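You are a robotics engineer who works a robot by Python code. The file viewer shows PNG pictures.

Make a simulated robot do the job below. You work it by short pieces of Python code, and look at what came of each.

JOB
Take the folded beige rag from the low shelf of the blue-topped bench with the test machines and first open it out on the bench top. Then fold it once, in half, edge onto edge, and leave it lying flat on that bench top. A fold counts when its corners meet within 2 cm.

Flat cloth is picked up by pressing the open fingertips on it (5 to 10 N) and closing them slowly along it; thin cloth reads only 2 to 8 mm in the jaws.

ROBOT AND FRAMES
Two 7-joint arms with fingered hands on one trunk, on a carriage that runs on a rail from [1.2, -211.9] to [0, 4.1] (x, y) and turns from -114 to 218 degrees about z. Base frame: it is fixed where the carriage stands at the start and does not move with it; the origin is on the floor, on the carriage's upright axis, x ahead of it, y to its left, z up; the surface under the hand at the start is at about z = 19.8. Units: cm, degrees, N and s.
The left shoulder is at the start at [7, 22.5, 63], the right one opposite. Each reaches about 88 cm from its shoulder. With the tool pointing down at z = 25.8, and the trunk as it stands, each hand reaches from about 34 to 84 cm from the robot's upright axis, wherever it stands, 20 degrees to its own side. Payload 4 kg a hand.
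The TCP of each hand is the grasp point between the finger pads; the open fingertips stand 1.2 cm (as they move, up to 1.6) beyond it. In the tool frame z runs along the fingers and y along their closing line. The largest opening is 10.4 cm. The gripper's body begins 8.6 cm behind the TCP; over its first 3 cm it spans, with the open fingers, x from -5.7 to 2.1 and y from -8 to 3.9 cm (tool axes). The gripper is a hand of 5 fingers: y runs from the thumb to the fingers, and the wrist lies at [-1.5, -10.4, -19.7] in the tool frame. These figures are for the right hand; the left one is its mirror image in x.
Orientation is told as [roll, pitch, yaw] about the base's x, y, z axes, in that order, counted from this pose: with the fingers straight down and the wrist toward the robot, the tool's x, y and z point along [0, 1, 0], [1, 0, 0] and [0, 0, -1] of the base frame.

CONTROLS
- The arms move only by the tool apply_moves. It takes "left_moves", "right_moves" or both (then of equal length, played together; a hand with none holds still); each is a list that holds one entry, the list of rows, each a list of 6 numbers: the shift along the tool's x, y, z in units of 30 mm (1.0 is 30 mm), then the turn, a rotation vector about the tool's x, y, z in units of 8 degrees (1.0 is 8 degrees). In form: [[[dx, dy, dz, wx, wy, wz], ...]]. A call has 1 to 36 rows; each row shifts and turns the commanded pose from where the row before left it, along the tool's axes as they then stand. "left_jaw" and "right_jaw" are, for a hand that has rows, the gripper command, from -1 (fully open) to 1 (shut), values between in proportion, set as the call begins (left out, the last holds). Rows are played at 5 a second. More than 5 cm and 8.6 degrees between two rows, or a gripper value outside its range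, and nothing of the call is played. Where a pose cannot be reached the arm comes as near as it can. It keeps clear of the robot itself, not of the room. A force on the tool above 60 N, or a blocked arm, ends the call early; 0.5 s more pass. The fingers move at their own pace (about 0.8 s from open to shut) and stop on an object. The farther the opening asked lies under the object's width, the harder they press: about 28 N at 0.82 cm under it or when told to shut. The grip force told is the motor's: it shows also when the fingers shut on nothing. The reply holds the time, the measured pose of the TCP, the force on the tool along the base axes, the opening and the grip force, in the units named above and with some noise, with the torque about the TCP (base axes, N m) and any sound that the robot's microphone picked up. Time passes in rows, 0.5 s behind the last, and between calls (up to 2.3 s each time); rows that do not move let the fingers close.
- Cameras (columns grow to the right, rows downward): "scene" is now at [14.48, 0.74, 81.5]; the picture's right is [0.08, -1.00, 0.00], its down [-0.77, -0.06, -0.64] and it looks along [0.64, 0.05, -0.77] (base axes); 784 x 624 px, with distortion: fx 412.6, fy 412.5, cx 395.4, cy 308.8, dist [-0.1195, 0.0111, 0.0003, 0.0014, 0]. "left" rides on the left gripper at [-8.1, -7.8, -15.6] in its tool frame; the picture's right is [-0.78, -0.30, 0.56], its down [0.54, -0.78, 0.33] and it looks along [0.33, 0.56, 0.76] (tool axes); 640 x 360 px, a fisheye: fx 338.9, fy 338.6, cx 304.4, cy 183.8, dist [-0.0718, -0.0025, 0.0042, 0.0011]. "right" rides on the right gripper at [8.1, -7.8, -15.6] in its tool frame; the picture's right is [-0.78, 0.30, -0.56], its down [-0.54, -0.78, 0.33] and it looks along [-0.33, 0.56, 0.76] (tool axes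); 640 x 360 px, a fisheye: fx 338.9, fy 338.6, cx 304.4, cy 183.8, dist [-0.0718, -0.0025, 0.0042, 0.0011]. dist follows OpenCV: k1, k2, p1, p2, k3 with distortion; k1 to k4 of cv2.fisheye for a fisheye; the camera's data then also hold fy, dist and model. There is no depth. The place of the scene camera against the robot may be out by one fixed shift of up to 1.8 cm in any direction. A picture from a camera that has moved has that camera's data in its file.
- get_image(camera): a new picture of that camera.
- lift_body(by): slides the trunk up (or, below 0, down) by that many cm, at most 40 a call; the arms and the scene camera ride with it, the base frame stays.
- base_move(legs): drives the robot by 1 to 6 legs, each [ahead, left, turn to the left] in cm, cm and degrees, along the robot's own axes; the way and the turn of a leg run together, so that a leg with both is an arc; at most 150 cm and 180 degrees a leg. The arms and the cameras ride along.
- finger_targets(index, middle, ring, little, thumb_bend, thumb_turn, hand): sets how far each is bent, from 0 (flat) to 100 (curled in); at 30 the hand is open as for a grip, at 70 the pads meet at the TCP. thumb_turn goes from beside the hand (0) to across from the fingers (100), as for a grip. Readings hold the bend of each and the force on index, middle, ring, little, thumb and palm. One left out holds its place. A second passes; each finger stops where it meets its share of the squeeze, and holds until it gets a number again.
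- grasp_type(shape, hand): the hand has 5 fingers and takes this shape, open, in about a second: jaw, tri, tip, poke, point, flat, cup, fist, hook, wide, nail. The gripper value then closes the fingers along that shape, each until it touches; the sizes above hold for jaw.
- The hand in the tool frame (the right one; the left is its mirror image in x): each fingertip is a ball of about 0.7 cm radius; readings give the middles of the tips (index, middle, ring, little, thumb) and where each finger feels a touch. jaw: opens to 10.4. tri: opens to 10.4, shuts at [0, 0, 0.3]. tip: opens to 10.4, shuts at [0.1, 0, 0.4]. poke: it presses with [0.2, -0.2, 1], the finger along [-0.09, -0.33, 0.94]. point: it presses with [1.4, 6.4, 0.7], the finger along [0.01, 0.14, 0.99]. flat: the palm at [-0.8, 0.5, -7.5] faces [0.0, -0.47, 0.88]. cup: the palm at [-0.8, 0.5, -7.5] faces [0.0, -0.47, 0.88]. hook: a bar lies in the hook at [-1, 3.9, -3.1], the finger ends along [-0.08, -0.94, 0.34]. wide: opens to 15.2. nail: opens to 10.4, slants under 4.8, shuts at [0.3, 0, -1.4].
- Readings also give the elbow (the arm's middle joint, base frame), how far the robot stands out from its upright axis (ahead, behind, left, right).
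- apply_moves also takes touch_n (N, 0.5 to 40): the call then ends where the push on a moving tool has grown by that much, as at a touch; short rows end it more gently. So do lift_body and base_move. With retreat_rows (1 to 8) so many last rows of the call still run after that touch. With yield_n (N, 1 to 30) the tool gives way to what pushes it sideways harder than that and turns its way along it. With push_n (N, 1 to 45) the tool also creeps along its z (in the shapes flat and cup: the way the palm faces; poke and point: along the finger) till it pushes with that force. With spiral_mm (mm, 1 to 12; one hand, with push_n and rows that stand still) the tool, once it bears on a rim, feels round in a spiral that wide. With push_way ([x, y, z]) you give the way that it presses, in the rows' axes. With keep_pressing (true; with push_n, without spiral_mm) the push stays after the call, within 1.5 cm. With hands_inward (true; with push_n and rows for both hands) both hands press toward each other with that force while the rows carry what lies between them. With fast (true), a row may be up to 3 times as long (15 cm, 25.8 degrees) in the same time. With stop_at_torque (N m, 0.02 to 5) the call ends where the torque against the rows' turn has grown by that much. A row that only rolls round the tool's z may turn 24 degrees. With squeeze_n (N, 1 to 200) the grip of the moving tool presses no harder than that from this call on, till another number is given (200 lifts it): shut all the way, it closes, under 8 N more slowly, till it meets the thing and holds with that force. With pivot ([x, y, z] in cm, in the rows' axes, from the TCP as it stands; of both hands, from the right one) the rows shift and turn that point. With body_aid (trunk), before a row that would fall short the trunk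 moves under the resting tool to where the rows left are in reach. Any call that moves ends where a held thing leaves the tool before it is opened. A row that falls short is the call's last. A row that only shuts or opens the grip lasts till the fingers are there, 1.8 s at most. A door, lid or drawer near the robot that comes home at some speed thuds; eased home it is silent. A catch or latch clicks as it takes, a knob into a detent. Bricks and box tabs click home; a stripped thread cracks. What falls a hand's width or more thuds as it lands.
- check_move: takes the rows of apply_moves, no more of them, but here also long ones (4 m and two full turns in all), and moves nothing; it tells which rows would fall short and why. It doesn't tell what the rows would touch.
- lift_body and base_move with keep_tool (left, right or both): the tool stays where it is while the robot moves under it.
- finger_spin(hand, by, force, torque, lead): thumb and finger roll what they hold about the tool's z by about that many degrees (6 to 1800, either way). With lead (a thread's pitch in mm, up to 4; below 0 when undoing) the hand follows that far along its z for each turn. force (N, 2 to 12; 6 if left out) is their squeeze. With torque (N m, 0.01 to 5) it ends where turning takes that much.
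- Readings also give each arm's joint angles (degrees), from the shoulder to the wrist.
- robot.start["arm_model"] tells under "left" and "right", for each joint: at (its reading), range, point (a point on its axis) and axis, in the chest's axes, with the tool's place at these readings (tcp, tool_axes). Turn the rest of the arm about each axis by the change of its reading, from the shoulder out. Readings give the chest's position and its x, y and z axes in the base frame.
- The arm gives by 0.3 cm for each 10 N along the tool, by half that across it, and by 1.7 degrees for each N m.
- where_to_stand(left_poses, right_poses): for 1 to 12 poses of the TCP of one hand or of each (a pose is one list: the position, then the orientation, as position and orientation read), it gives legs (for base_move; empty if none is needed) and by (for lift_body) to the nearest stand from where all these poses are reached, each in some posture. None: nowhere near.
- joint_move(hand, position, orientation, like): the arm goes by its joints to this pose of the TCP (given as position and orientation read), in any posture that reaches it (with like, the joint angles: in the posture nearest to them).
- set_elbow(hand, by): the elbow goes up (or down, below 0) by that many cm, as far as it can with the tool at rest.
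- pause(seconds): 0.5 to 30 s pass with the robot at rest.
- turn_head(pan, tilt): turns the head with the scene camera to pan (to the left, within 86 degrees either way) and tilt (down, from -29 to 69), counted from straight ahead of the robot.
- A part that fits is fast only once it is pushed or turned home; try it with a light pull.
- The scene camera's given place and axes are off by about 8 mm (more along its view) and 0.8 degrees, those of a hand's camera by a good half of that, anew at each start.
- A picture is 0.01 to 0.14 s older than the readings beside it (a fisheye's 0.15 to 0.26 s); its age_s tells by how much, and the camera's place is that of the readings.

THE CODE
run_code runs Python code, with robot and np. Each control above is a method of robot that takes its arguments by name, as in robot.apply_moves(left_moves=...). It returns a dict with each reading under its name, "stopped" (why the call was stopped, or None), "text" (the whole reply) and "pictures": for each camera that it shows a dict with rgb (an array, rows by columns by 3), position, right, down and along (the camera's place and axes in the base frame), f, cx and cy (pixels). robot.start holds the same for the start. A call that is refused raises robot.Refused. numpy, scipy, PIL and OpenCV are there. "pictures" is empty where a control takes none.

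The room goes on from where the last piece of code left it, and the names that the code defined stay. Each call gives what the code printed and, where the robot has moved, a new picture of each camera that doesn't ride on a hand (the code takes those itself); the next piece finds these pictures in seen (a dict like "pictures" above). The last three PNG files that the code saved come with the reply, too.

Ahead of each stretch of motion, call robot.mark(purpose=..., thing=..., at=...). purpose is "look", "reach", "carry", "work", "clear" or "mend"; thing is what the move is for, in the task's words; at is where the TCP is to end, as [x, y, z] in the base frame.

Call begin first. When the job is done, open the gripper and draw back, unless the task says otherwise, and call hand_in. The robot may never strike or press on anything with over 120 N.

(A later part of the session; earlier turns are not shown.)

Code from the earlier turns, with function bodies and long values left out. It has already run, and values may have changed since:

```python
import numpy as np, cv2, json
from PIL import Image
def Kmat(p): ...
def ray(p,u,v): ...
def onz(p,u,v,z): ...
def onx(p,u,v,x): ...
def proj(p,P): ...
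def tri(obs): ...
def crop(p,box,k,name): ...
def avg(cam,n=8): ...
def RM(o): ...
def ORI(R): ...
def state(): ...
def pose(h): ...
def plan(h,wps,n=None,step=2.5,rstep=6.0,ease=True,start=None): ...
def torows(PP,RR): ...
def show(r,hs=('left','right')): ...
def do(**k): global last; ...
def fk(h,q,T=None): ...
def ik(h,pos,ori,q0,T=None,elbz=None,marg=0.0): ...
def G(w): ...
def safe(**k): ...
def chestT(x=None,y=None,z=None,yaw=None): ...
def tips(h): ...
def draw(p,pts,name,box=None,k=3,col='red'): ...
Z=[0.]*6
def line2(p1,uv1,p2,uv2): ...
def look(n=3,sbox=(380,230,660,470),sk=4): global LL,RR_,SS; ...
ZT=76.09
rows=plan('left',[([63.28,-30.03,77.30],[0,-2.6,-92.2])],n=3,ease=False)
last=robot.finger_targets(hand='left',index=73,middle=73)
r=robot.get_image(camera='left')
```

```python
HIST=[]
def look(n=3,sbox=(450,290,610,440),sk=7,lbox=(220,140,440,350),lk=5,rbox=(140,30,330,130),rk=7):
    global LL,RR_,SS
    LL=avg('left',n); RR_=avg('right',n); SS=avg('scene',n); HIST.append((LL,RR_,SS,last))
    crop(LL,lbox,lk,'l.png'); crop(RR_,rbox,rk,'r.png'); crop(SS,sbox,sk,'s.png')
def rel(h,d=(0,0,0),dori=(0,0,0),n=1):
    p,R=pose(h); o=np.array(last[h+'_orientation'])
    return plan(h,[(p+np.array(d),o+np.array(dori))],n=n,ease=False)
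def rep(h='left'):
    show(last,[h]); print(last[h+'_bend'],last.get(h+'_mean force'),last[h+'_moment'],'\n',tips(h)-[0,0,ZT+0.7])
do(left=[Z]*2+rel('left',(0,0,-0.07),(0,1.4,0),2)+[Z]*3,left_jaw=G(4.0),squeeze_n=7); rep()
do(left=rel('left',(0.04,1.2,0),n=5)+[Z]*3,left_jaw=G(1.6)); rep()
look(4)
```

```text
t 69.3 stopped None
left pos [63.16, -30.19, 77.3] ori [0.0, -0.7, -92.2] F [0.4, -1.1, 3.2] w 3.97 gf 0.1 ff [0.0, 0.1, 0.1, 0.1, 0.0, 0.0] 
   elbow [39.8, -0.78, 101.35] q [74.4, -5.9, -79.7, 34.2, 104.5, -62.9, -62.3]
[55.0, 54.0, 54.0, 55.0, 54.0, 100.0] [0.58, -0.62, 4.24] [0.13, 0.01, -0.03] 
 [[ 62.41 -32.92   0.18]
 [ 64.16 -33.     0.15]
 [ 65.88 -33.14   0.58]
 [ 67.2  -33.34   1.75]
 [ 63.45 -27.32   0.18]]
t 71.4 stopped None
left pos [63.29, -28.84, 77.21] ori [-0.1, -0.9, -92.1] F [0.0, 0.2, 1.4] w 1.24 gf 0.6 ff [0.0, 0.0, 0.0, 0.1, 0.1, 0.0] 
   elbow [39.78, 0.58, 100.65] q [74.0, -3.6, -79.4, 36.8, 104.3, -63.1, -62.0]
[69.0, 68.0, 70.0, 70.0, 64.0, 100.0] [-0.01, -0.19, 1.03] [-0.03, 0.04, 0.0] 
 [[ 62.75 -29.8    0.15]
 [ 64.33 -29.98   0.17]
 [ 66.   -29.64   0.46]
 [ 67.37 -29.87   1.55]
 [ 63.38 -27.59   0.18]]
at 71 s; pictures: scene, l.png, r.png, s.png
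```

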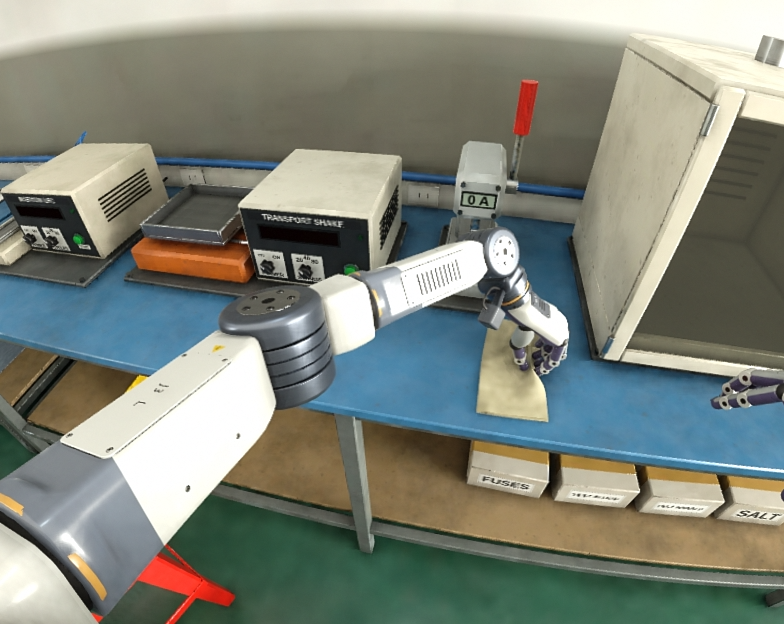

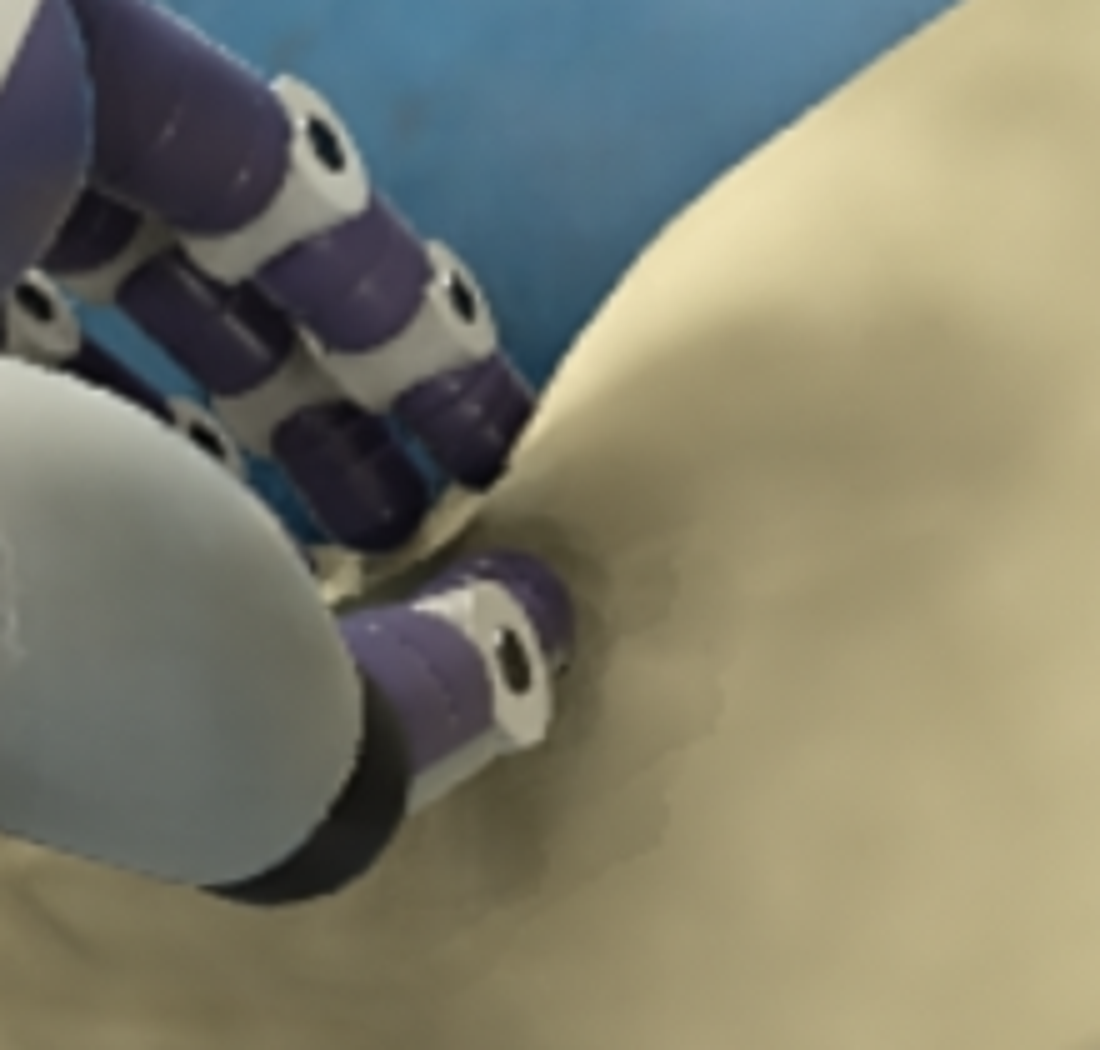

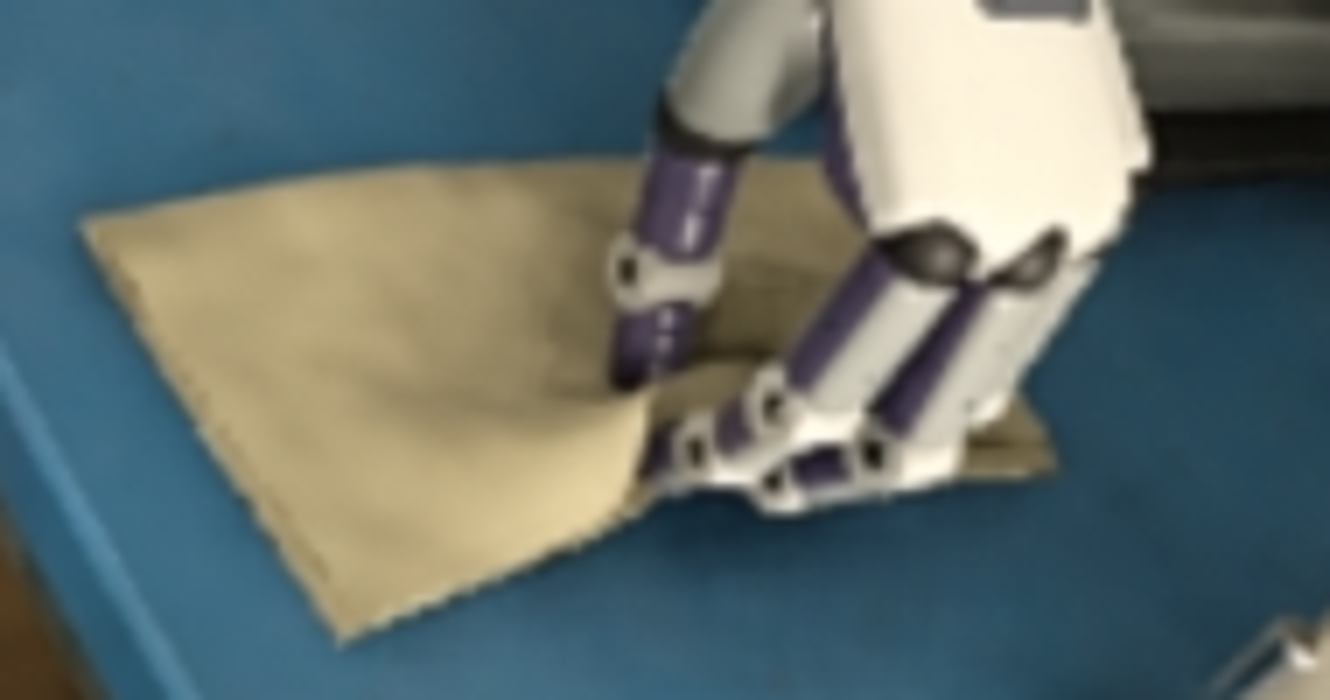

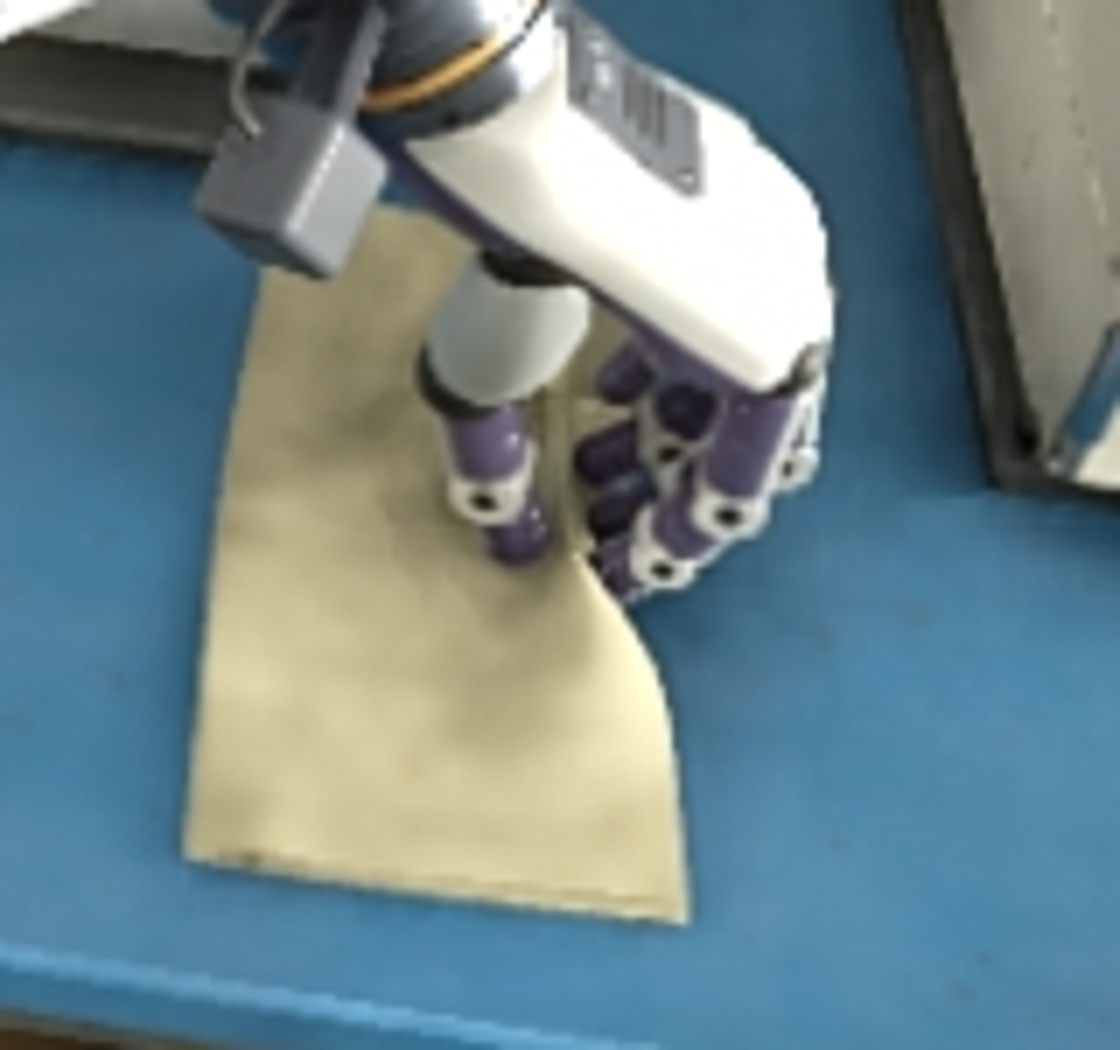

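```python
robot.mark(purpose='work',thing='upper layer of the rag',at=[63.3,-30.0,77.3])
do(left=rel('left',(0,0,-0.08),n=1)+[Z]*2); rep()
do(left=rel('left',(-0.04,-1.2,0),n=4)+[Z]*3,left_jaw=G(4.0)); rep()
look(4)
```

```text
t 72.2 stopped None
left pos [63.28, -28.86, 77.24] ori [-0.1, -0.9, -92.1] F [-0.2, -0.8, 1.7] w 1.0 gf 0.3 ff [0.0, 0.1, 0.1, 0.1, 0.0, 0.1] 
   elbow [39.91, 0.78, 100.37] q [74.0, -3.6, -79.4, 36.8, 104.3, -63.1, -62.0]
[68.0, 68.0, 70.0, 71.0, 65.0, 100.0] [-0.14, -0.45, 2.56] [0.01, 0.01, 0.0] 
 [[ 62.66 -29.86   0.1 ]
 [ 64.34 -29.87   0.02]
 [ 66.12 -29.41   0.49]
 [ 67.47 -29.65   1.59]
 [ 63.37 -27.61   0.21]]
t 74.1 stopped None
left pos [63.3, -29.99, 77.31] ori [-0.3, -0.7, -92.2] F [0.2, 1.6, 4.5] w 4.15 gf 0.0 ff [0.1, 0.0, 0.0, 0.1, 0.0, 0.0] 
   elbow [39.43, -0.95, 100.99] q [74.3, -6.2, -79.2, 33.7, 104.0, -63.3, -62.5]
[55.0, 55.0, 55.0, 54.0, 53.0, 100.0] [0.13, 0.39, 4.65] [0.14, -0.02, -0.01] 
 [[ 62.51 -32.67   0.14]
 [ 64.23 -32.67   0.15]
 [ 65.99 -32.75   0.53]
 [ 67.48 -33.13   1.81]
 [ 63.44 -27.01   0.18]]
at 74 s; pictures: scene, l.png, r.png, s.png
```

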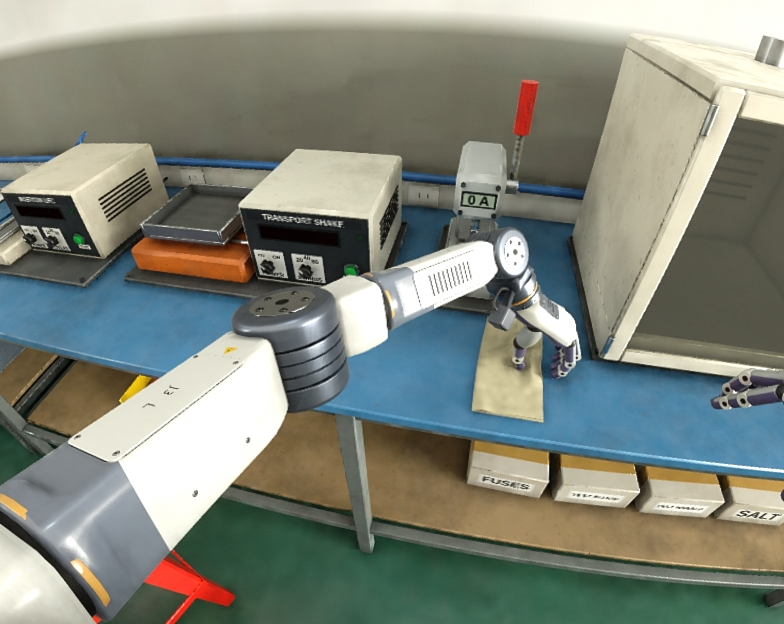

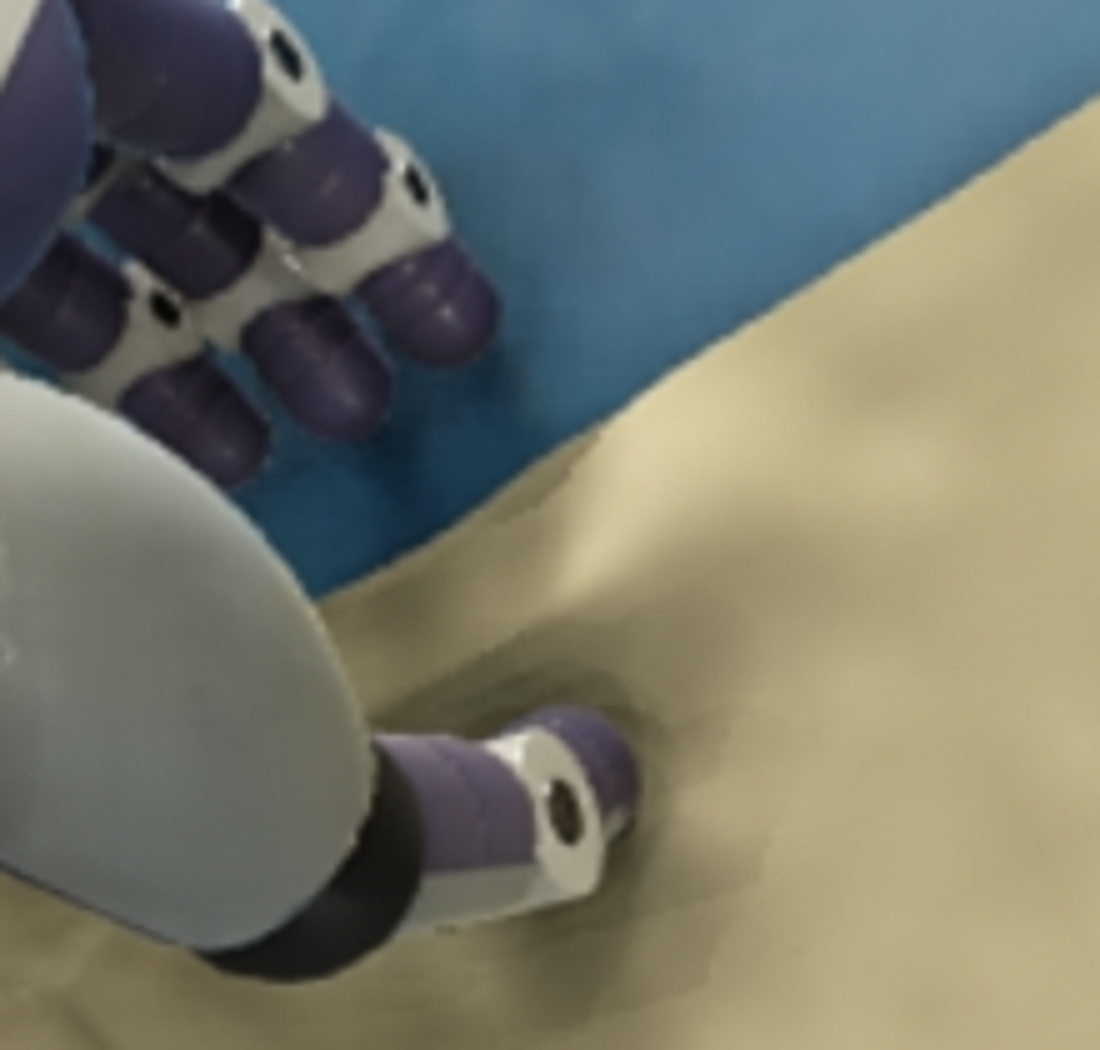

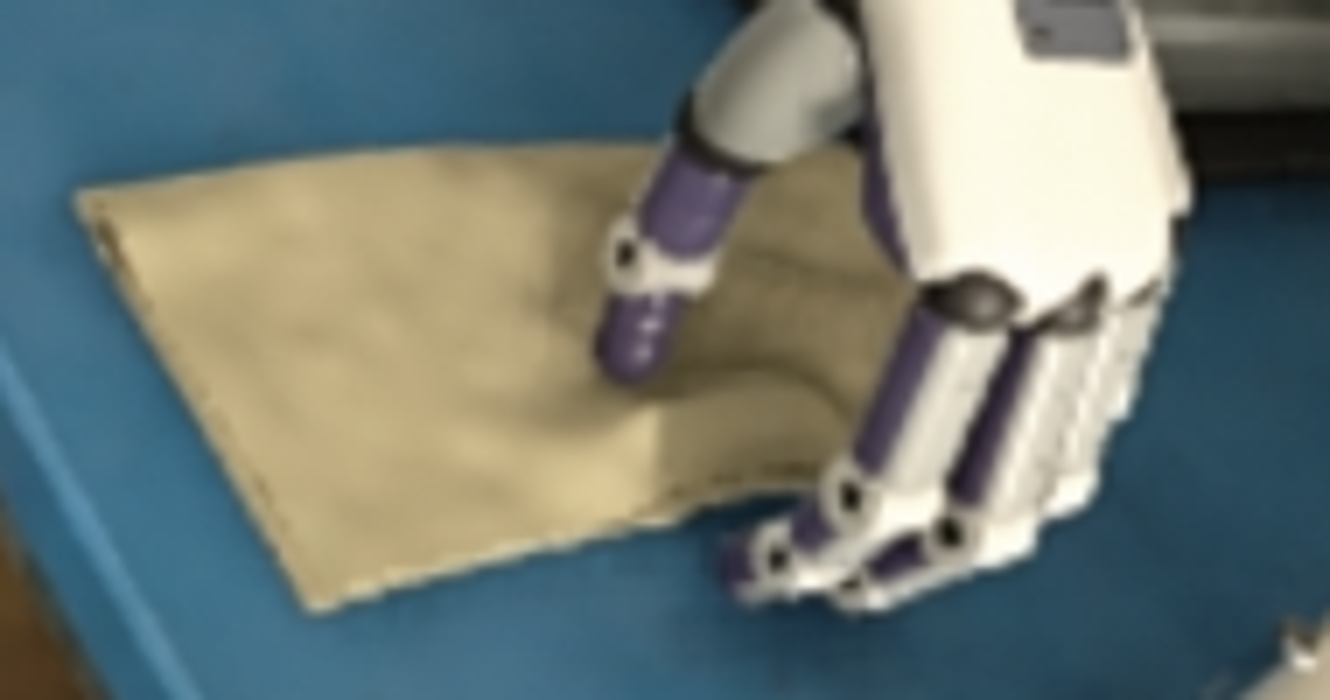

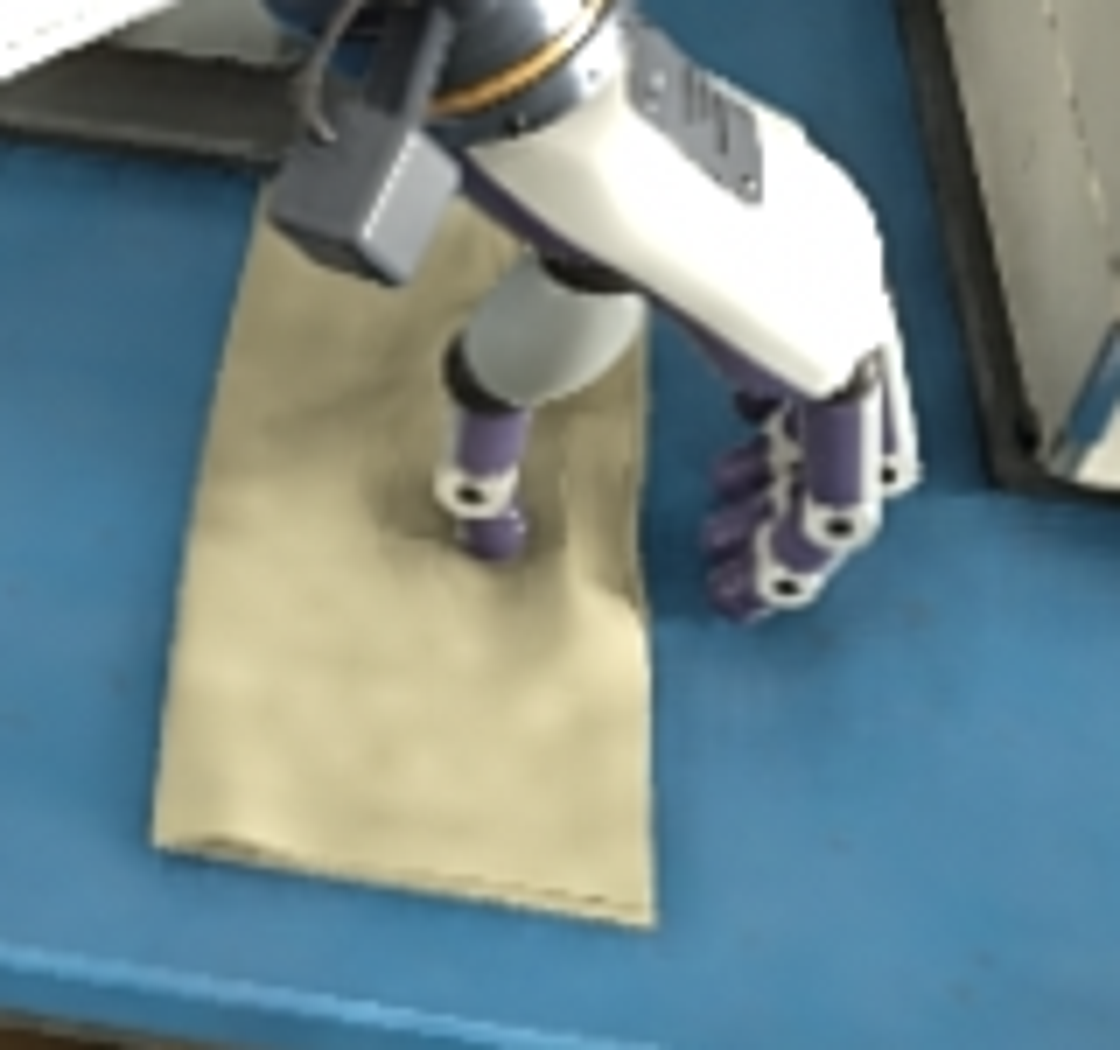

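```python
LL=avg('left',12); RR_=avg('right',12); SS=avg('scene',12)
def enh(p,box,k,name,lo=None):
    a=p['rgb'][box[1]:box[3],box[0]:box[2]].astype(float)
    g=a[...,0]; l,h=np.percentile(a,1),np.percentile(a,99.5)
    a=np.clip((a-l)/(h-l),0,1)**0.8*255
    im=Image.fromarray(a.astype(np.uint8)); im.resize((im.width*k,im.height*k),Image.BICUBIC).save(name)
enh(LL,(270,200,370,290),12,'l.png'); enh(RR_,(205,75,275,120),18,'r.png'); enh(SS,(515,335,565,395),18,'s.png')
```

```text
at 74 s; pictures: l.png, r.png, s.png
```

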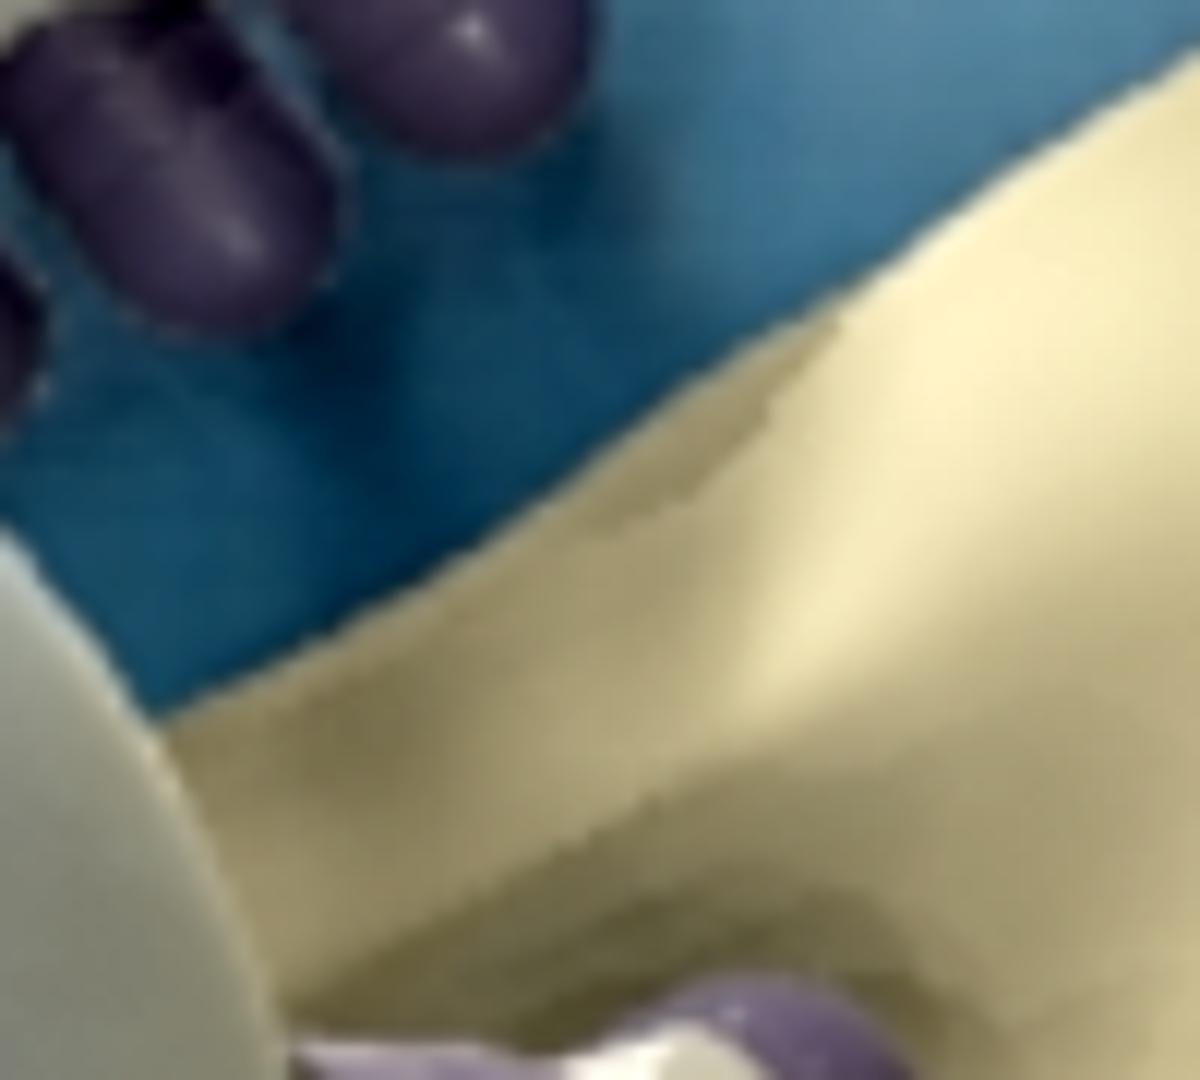

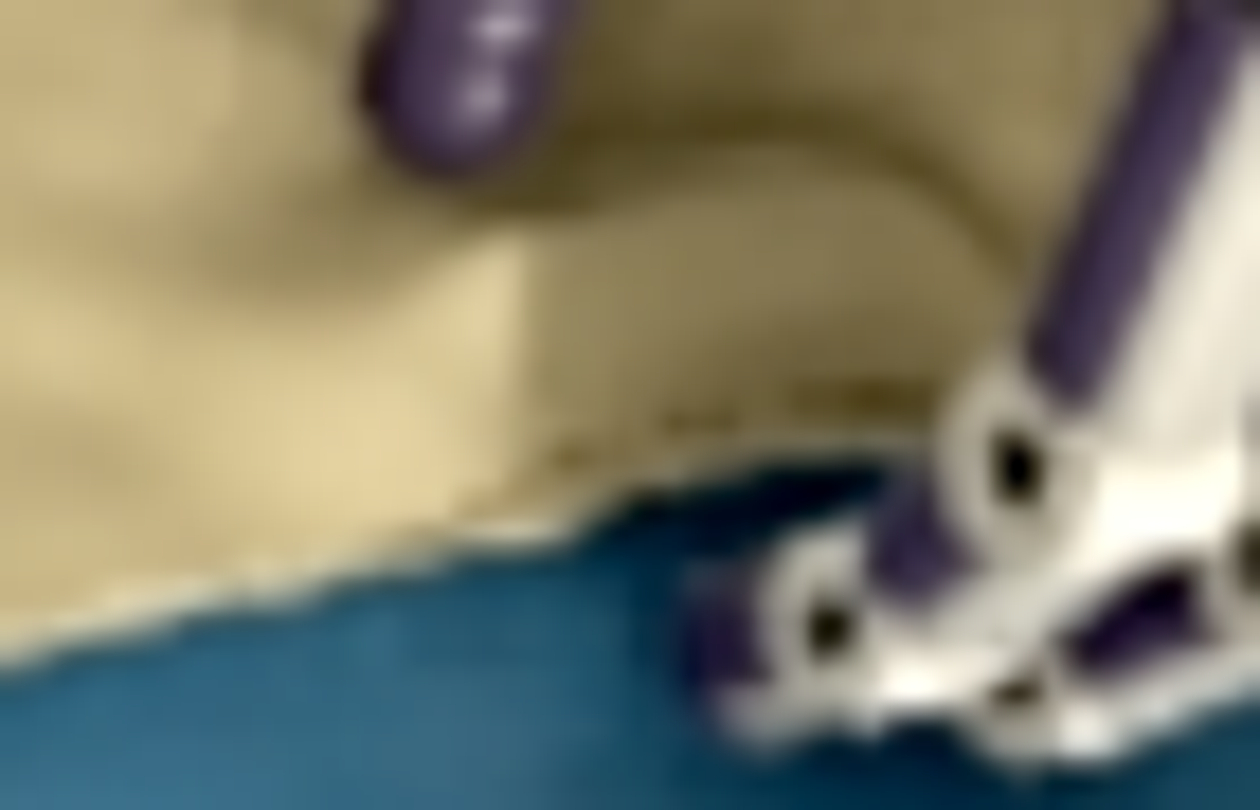

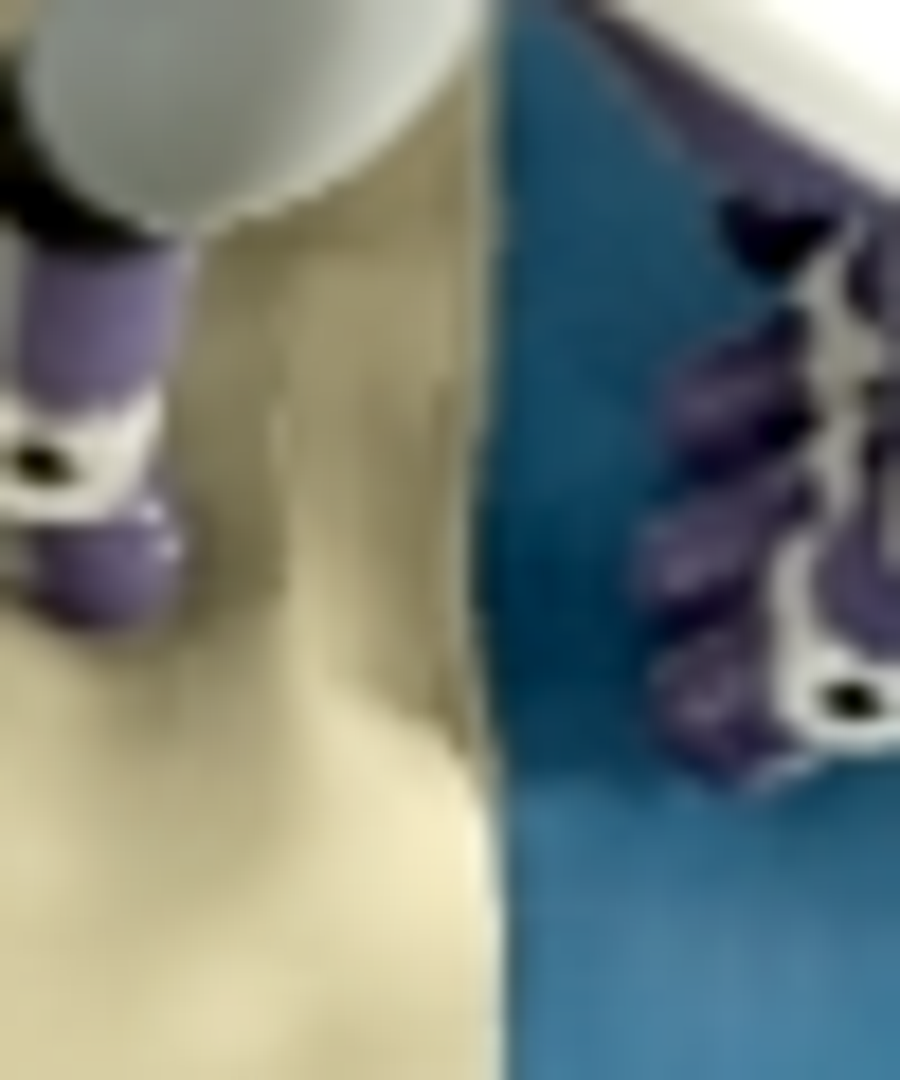

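```python
T=tips('left'); print('proj',proj(LL,T[:2]),'seen',(308.8,202.9),(287.9,217.5))
bot=[(270+x/12-.5,200+y/12-.5) for x,y in [(170,720),(330,632),(480,540),(690,385),(830,300),(1000,180)]]
top=[(270+x/12-.5,200+y/12-.5) for x,y in [(600,540),(700,495),(770,415),(840,330)]]
print([onz(LL,*q,ZT+0.1) for q in bot]); print([onz(LL,*q,ZT+0.3) for q in top])
print('tips by camera',onz(LL,308.3,202.4,ZT+0.85),onz(LL,287.4,217,ZT+0.85),T[:2])
robot.mark(purpose='work',thing='upper layer of the rag',at=[63.3,-28,77.3])
rows=plan('left',[([63.3,-29.9,77.9],None),([63.2,-28.1,78.0],[-2,-0.7,-92.2])],n=4,ease=False)
do(left=rows,squeeze_n=12)
last=robot.finger_targets(hand='left',index=46,middle=56,ring=42,little=42,thumb_bend=69); rep(); print(last['left_fingertips'])
look(6); enh(LL,(260,190,370,300),10,'l.png')
```

```text
proj [[303.08 204.95]
 [281.88 219.7 ]] seen (308.8, 202.9) (287.9, 217.5)
[array([ 65.48, -30.64,  76.19]), array([ 64.41, -30.57,  76.19]), array([ 63.43, -30.55,  76.19]), array([ 62.07, -30.64,  76.19]), array([ 61.23, -30.61,  76.19]), array([ 60.2 , -30.64,  76.19])]
[array([ 62.73, -30.09,  76.39]), array([ 62.16, -30.01,  76.39]), array([ 61.67, -30.16,  76.39]), array([ 61.17, -30.34,  76.39])]
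tips by camera [ 62.13 -32.59  76.94] [ 63.79 -32.6   76.94] [[ 62.51 -32.67  76.93]
 [ 64.23 -32.67  76.94]]
t 76.8 stopped None
left pos [63.15, -28.09, 77.78] ori [-1.3, -1.1, -92.2] F [-0.1, -0.7, 1.0] w 3.3 gf 0.1 ff [0.0, 0.0, 0.0, 0.1, 0.0, 0.1] 
   elbow [39.48, 1.38, 100.88] q [74.0, -2.5, -78.3, 37.9, 104.1, -64.7, -61.4]
[46.0, 56.0, 42.0, 51.0, 69.0, 100.0] [-0.07, -0.08, -0.04] [-0.01, 0.02, 0.0] 
 [[ 62.37 -31.85   0.68]
 [ 64.22 -30.62   0.65]
 [ 65.65 -32.63   0.87]
 [ 66.94 -31.78   2.05]
 [ 62.88 -27.2    0.74]]
[[-0.63, 3.78, 0.4], [1.17, 2.48, 0.36], [2.68, 4.44, 0.14], [3.91, 3.56, -1.08], [-0.3, -0.88, 0.24]]
at 77 s; pictures: scene, r.png, s.png, l.png
```

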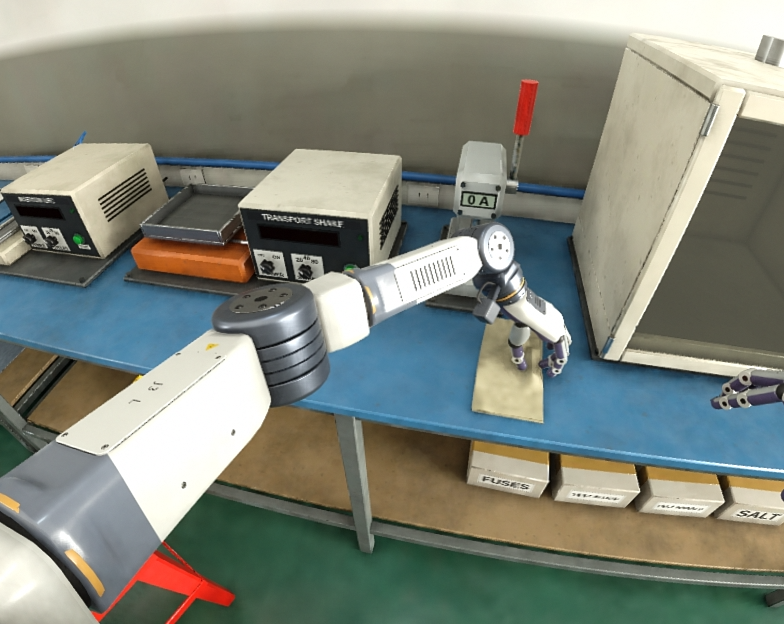

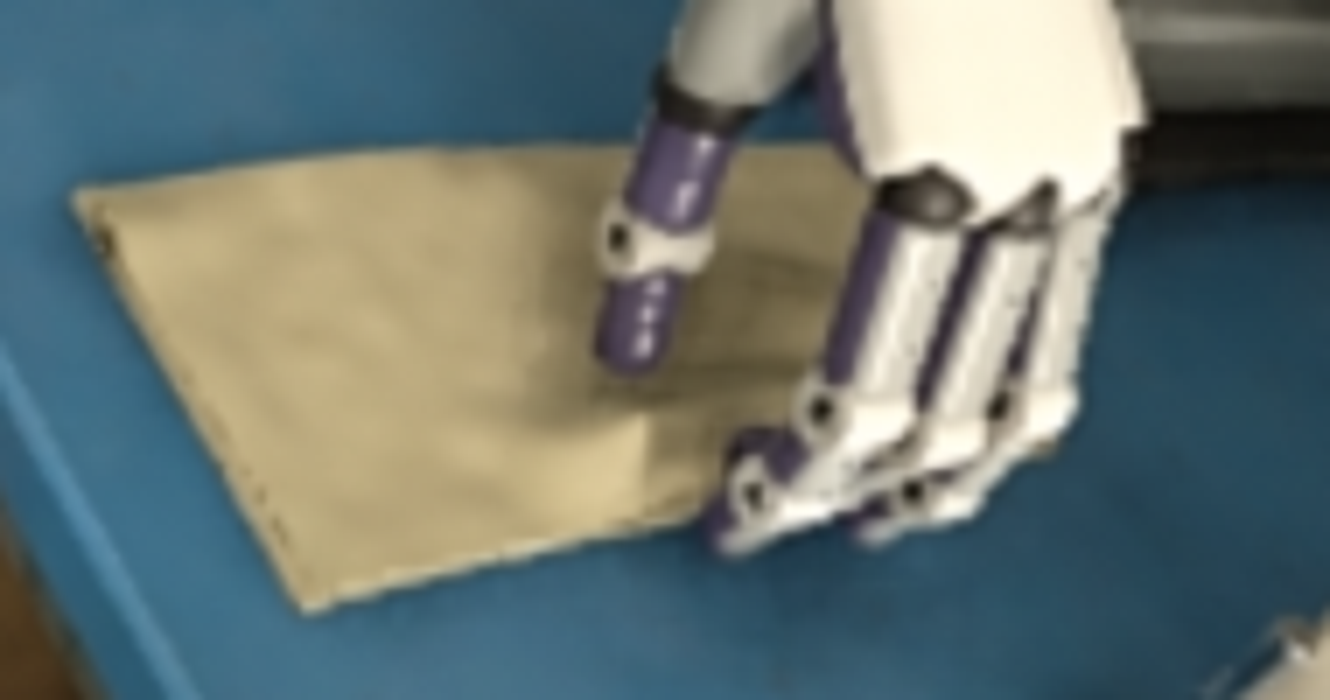

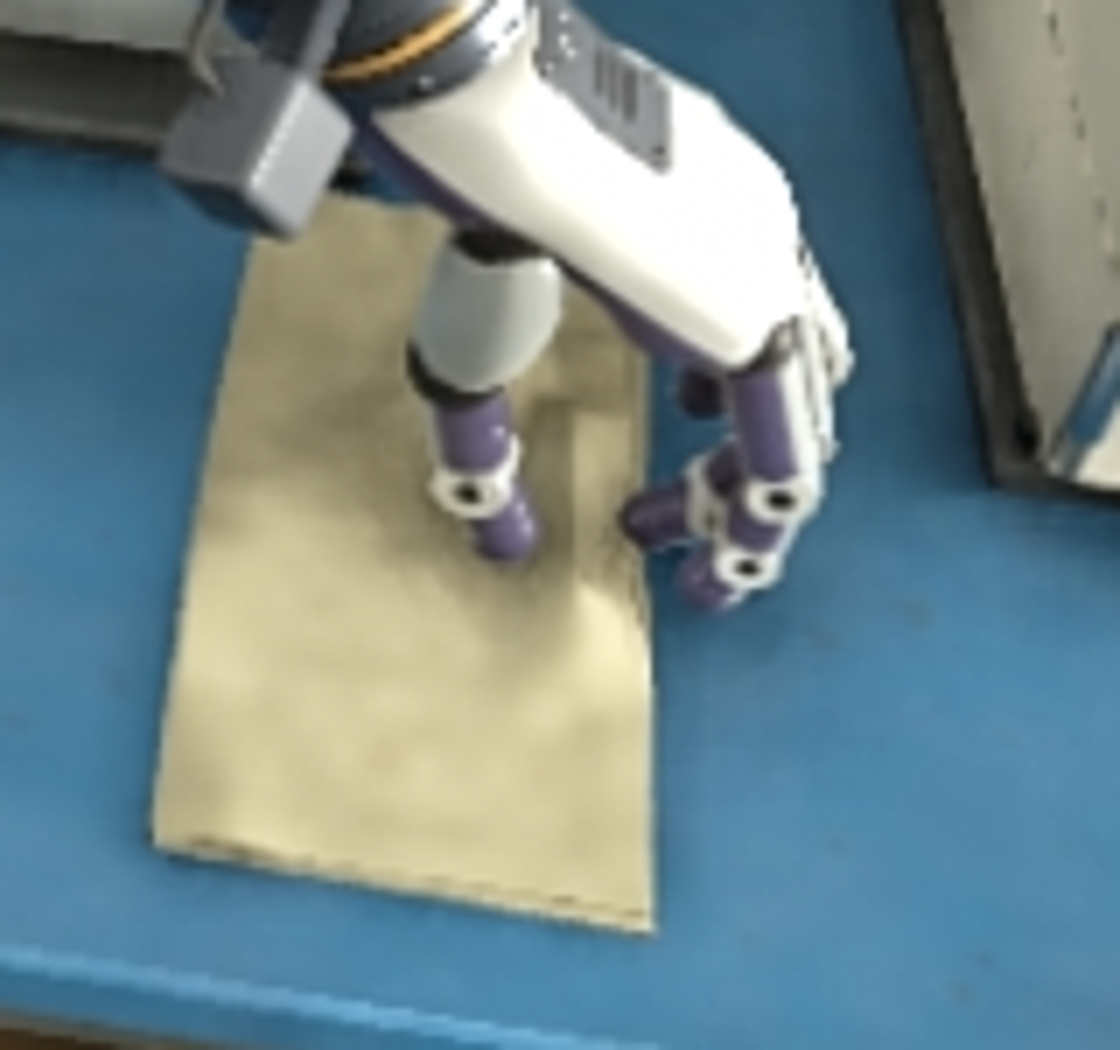

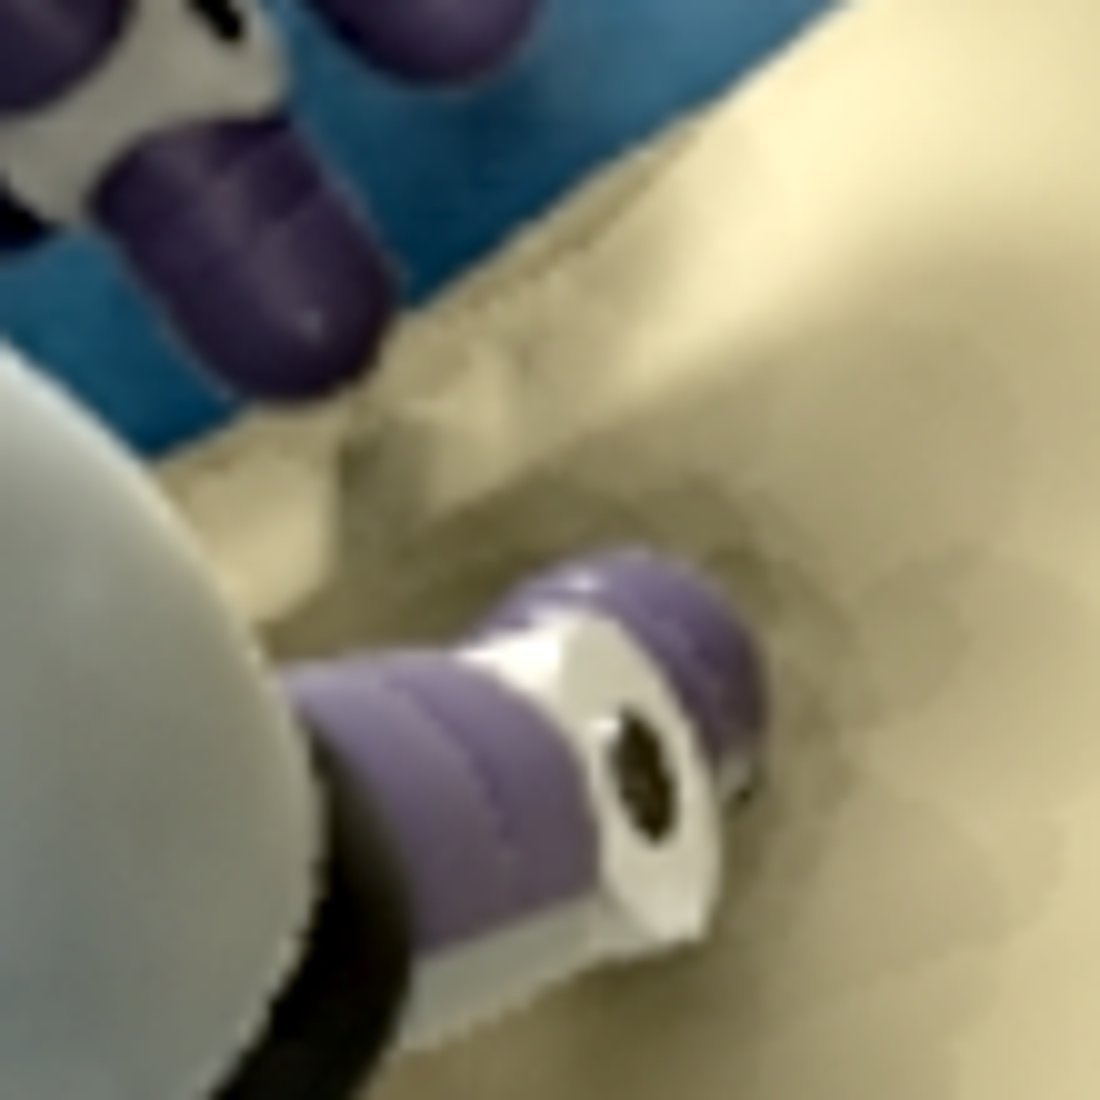

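```python
T=tips('left')
mid=onz(LL,288,219,T[1][2]); print('middle',mid,T[1])
bot=[(260+x/10-.5,190+y/10-.5) for x,y in [(160,462),(240,412),(405,312),(540,215),(700,105)]]
top=[(260+x/10-.5,190+y/10-.5) for x,y in [(210,470),(470,308),(590,235)]]
B=np.array([onz(LL,*q,ZT+0.08) for q in bot]); print(B); print([onz(LL,*q,ZT+0.3) for q in top])
yb=np.interp(mid[0],B[::-1,0],B[::-1,1]); dy=(yb-0.08)-mid[1]; print('edge y',yb,'dy',dy)
if abs(dy)<0.5:
    do(left=rel('left',(0,dy,-0.15),n=1)+rel('left',(0,0,-0.3),n=2))
    do(left=[Z]*7,push_n=6); rep()
    look(6); enh(LL,(260,180,370,290),10,'l.png')
```

```text
middle [ 63.54 -30.47  77.44] [ 64.22 -30.62  77.44]
[[ 65.49 -30.78  76.17]
 [ 64.79 -30.76  76.17]
 [ 63.42 -30.69  76.17]
 [ 62.3  -30.74  76.17]
 [ 61.04 -30.75  76.17]]
[array([ 65.02, -30.37,  76.39]), array([ 62.89, -30.31,  76.39]), array([ 61.96, -30.27,  76.39])]
edge y -30.700207564899213 dy -0.3105734492784116
t 79.5 stopped None
left pos [63.21, -28.58, 77.22] ori [-1.7, -0.9, -92.1] F [0.0, 1.2, 5.1] w 3.19 gf 0.0 ff [0.0, 0.0, 0.0, 0.0, 0.0, 0.0] 
   elbow [39.43, 0.2, 100.36] q [73.7, -4.2, -77.8, 34.8, 104.1, -65.0, -62.8]
[46.0, 57.0, 42.0, 42.0, 69.0, 100.0] [0.2, 0.94, 5.02] [0.07, 0.01, -0.02] 
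 [[ 62.43 -32.34   0.11]
 [ 64.22 -31.11   0.17]
 [ 65.72 -33.12   0.28]
 [ 67.39 -33.35   1.75]
 [ 63.01 -27.79   0.17]]
at 80 s; pictures: scene, r.png, s.png, l.png
```

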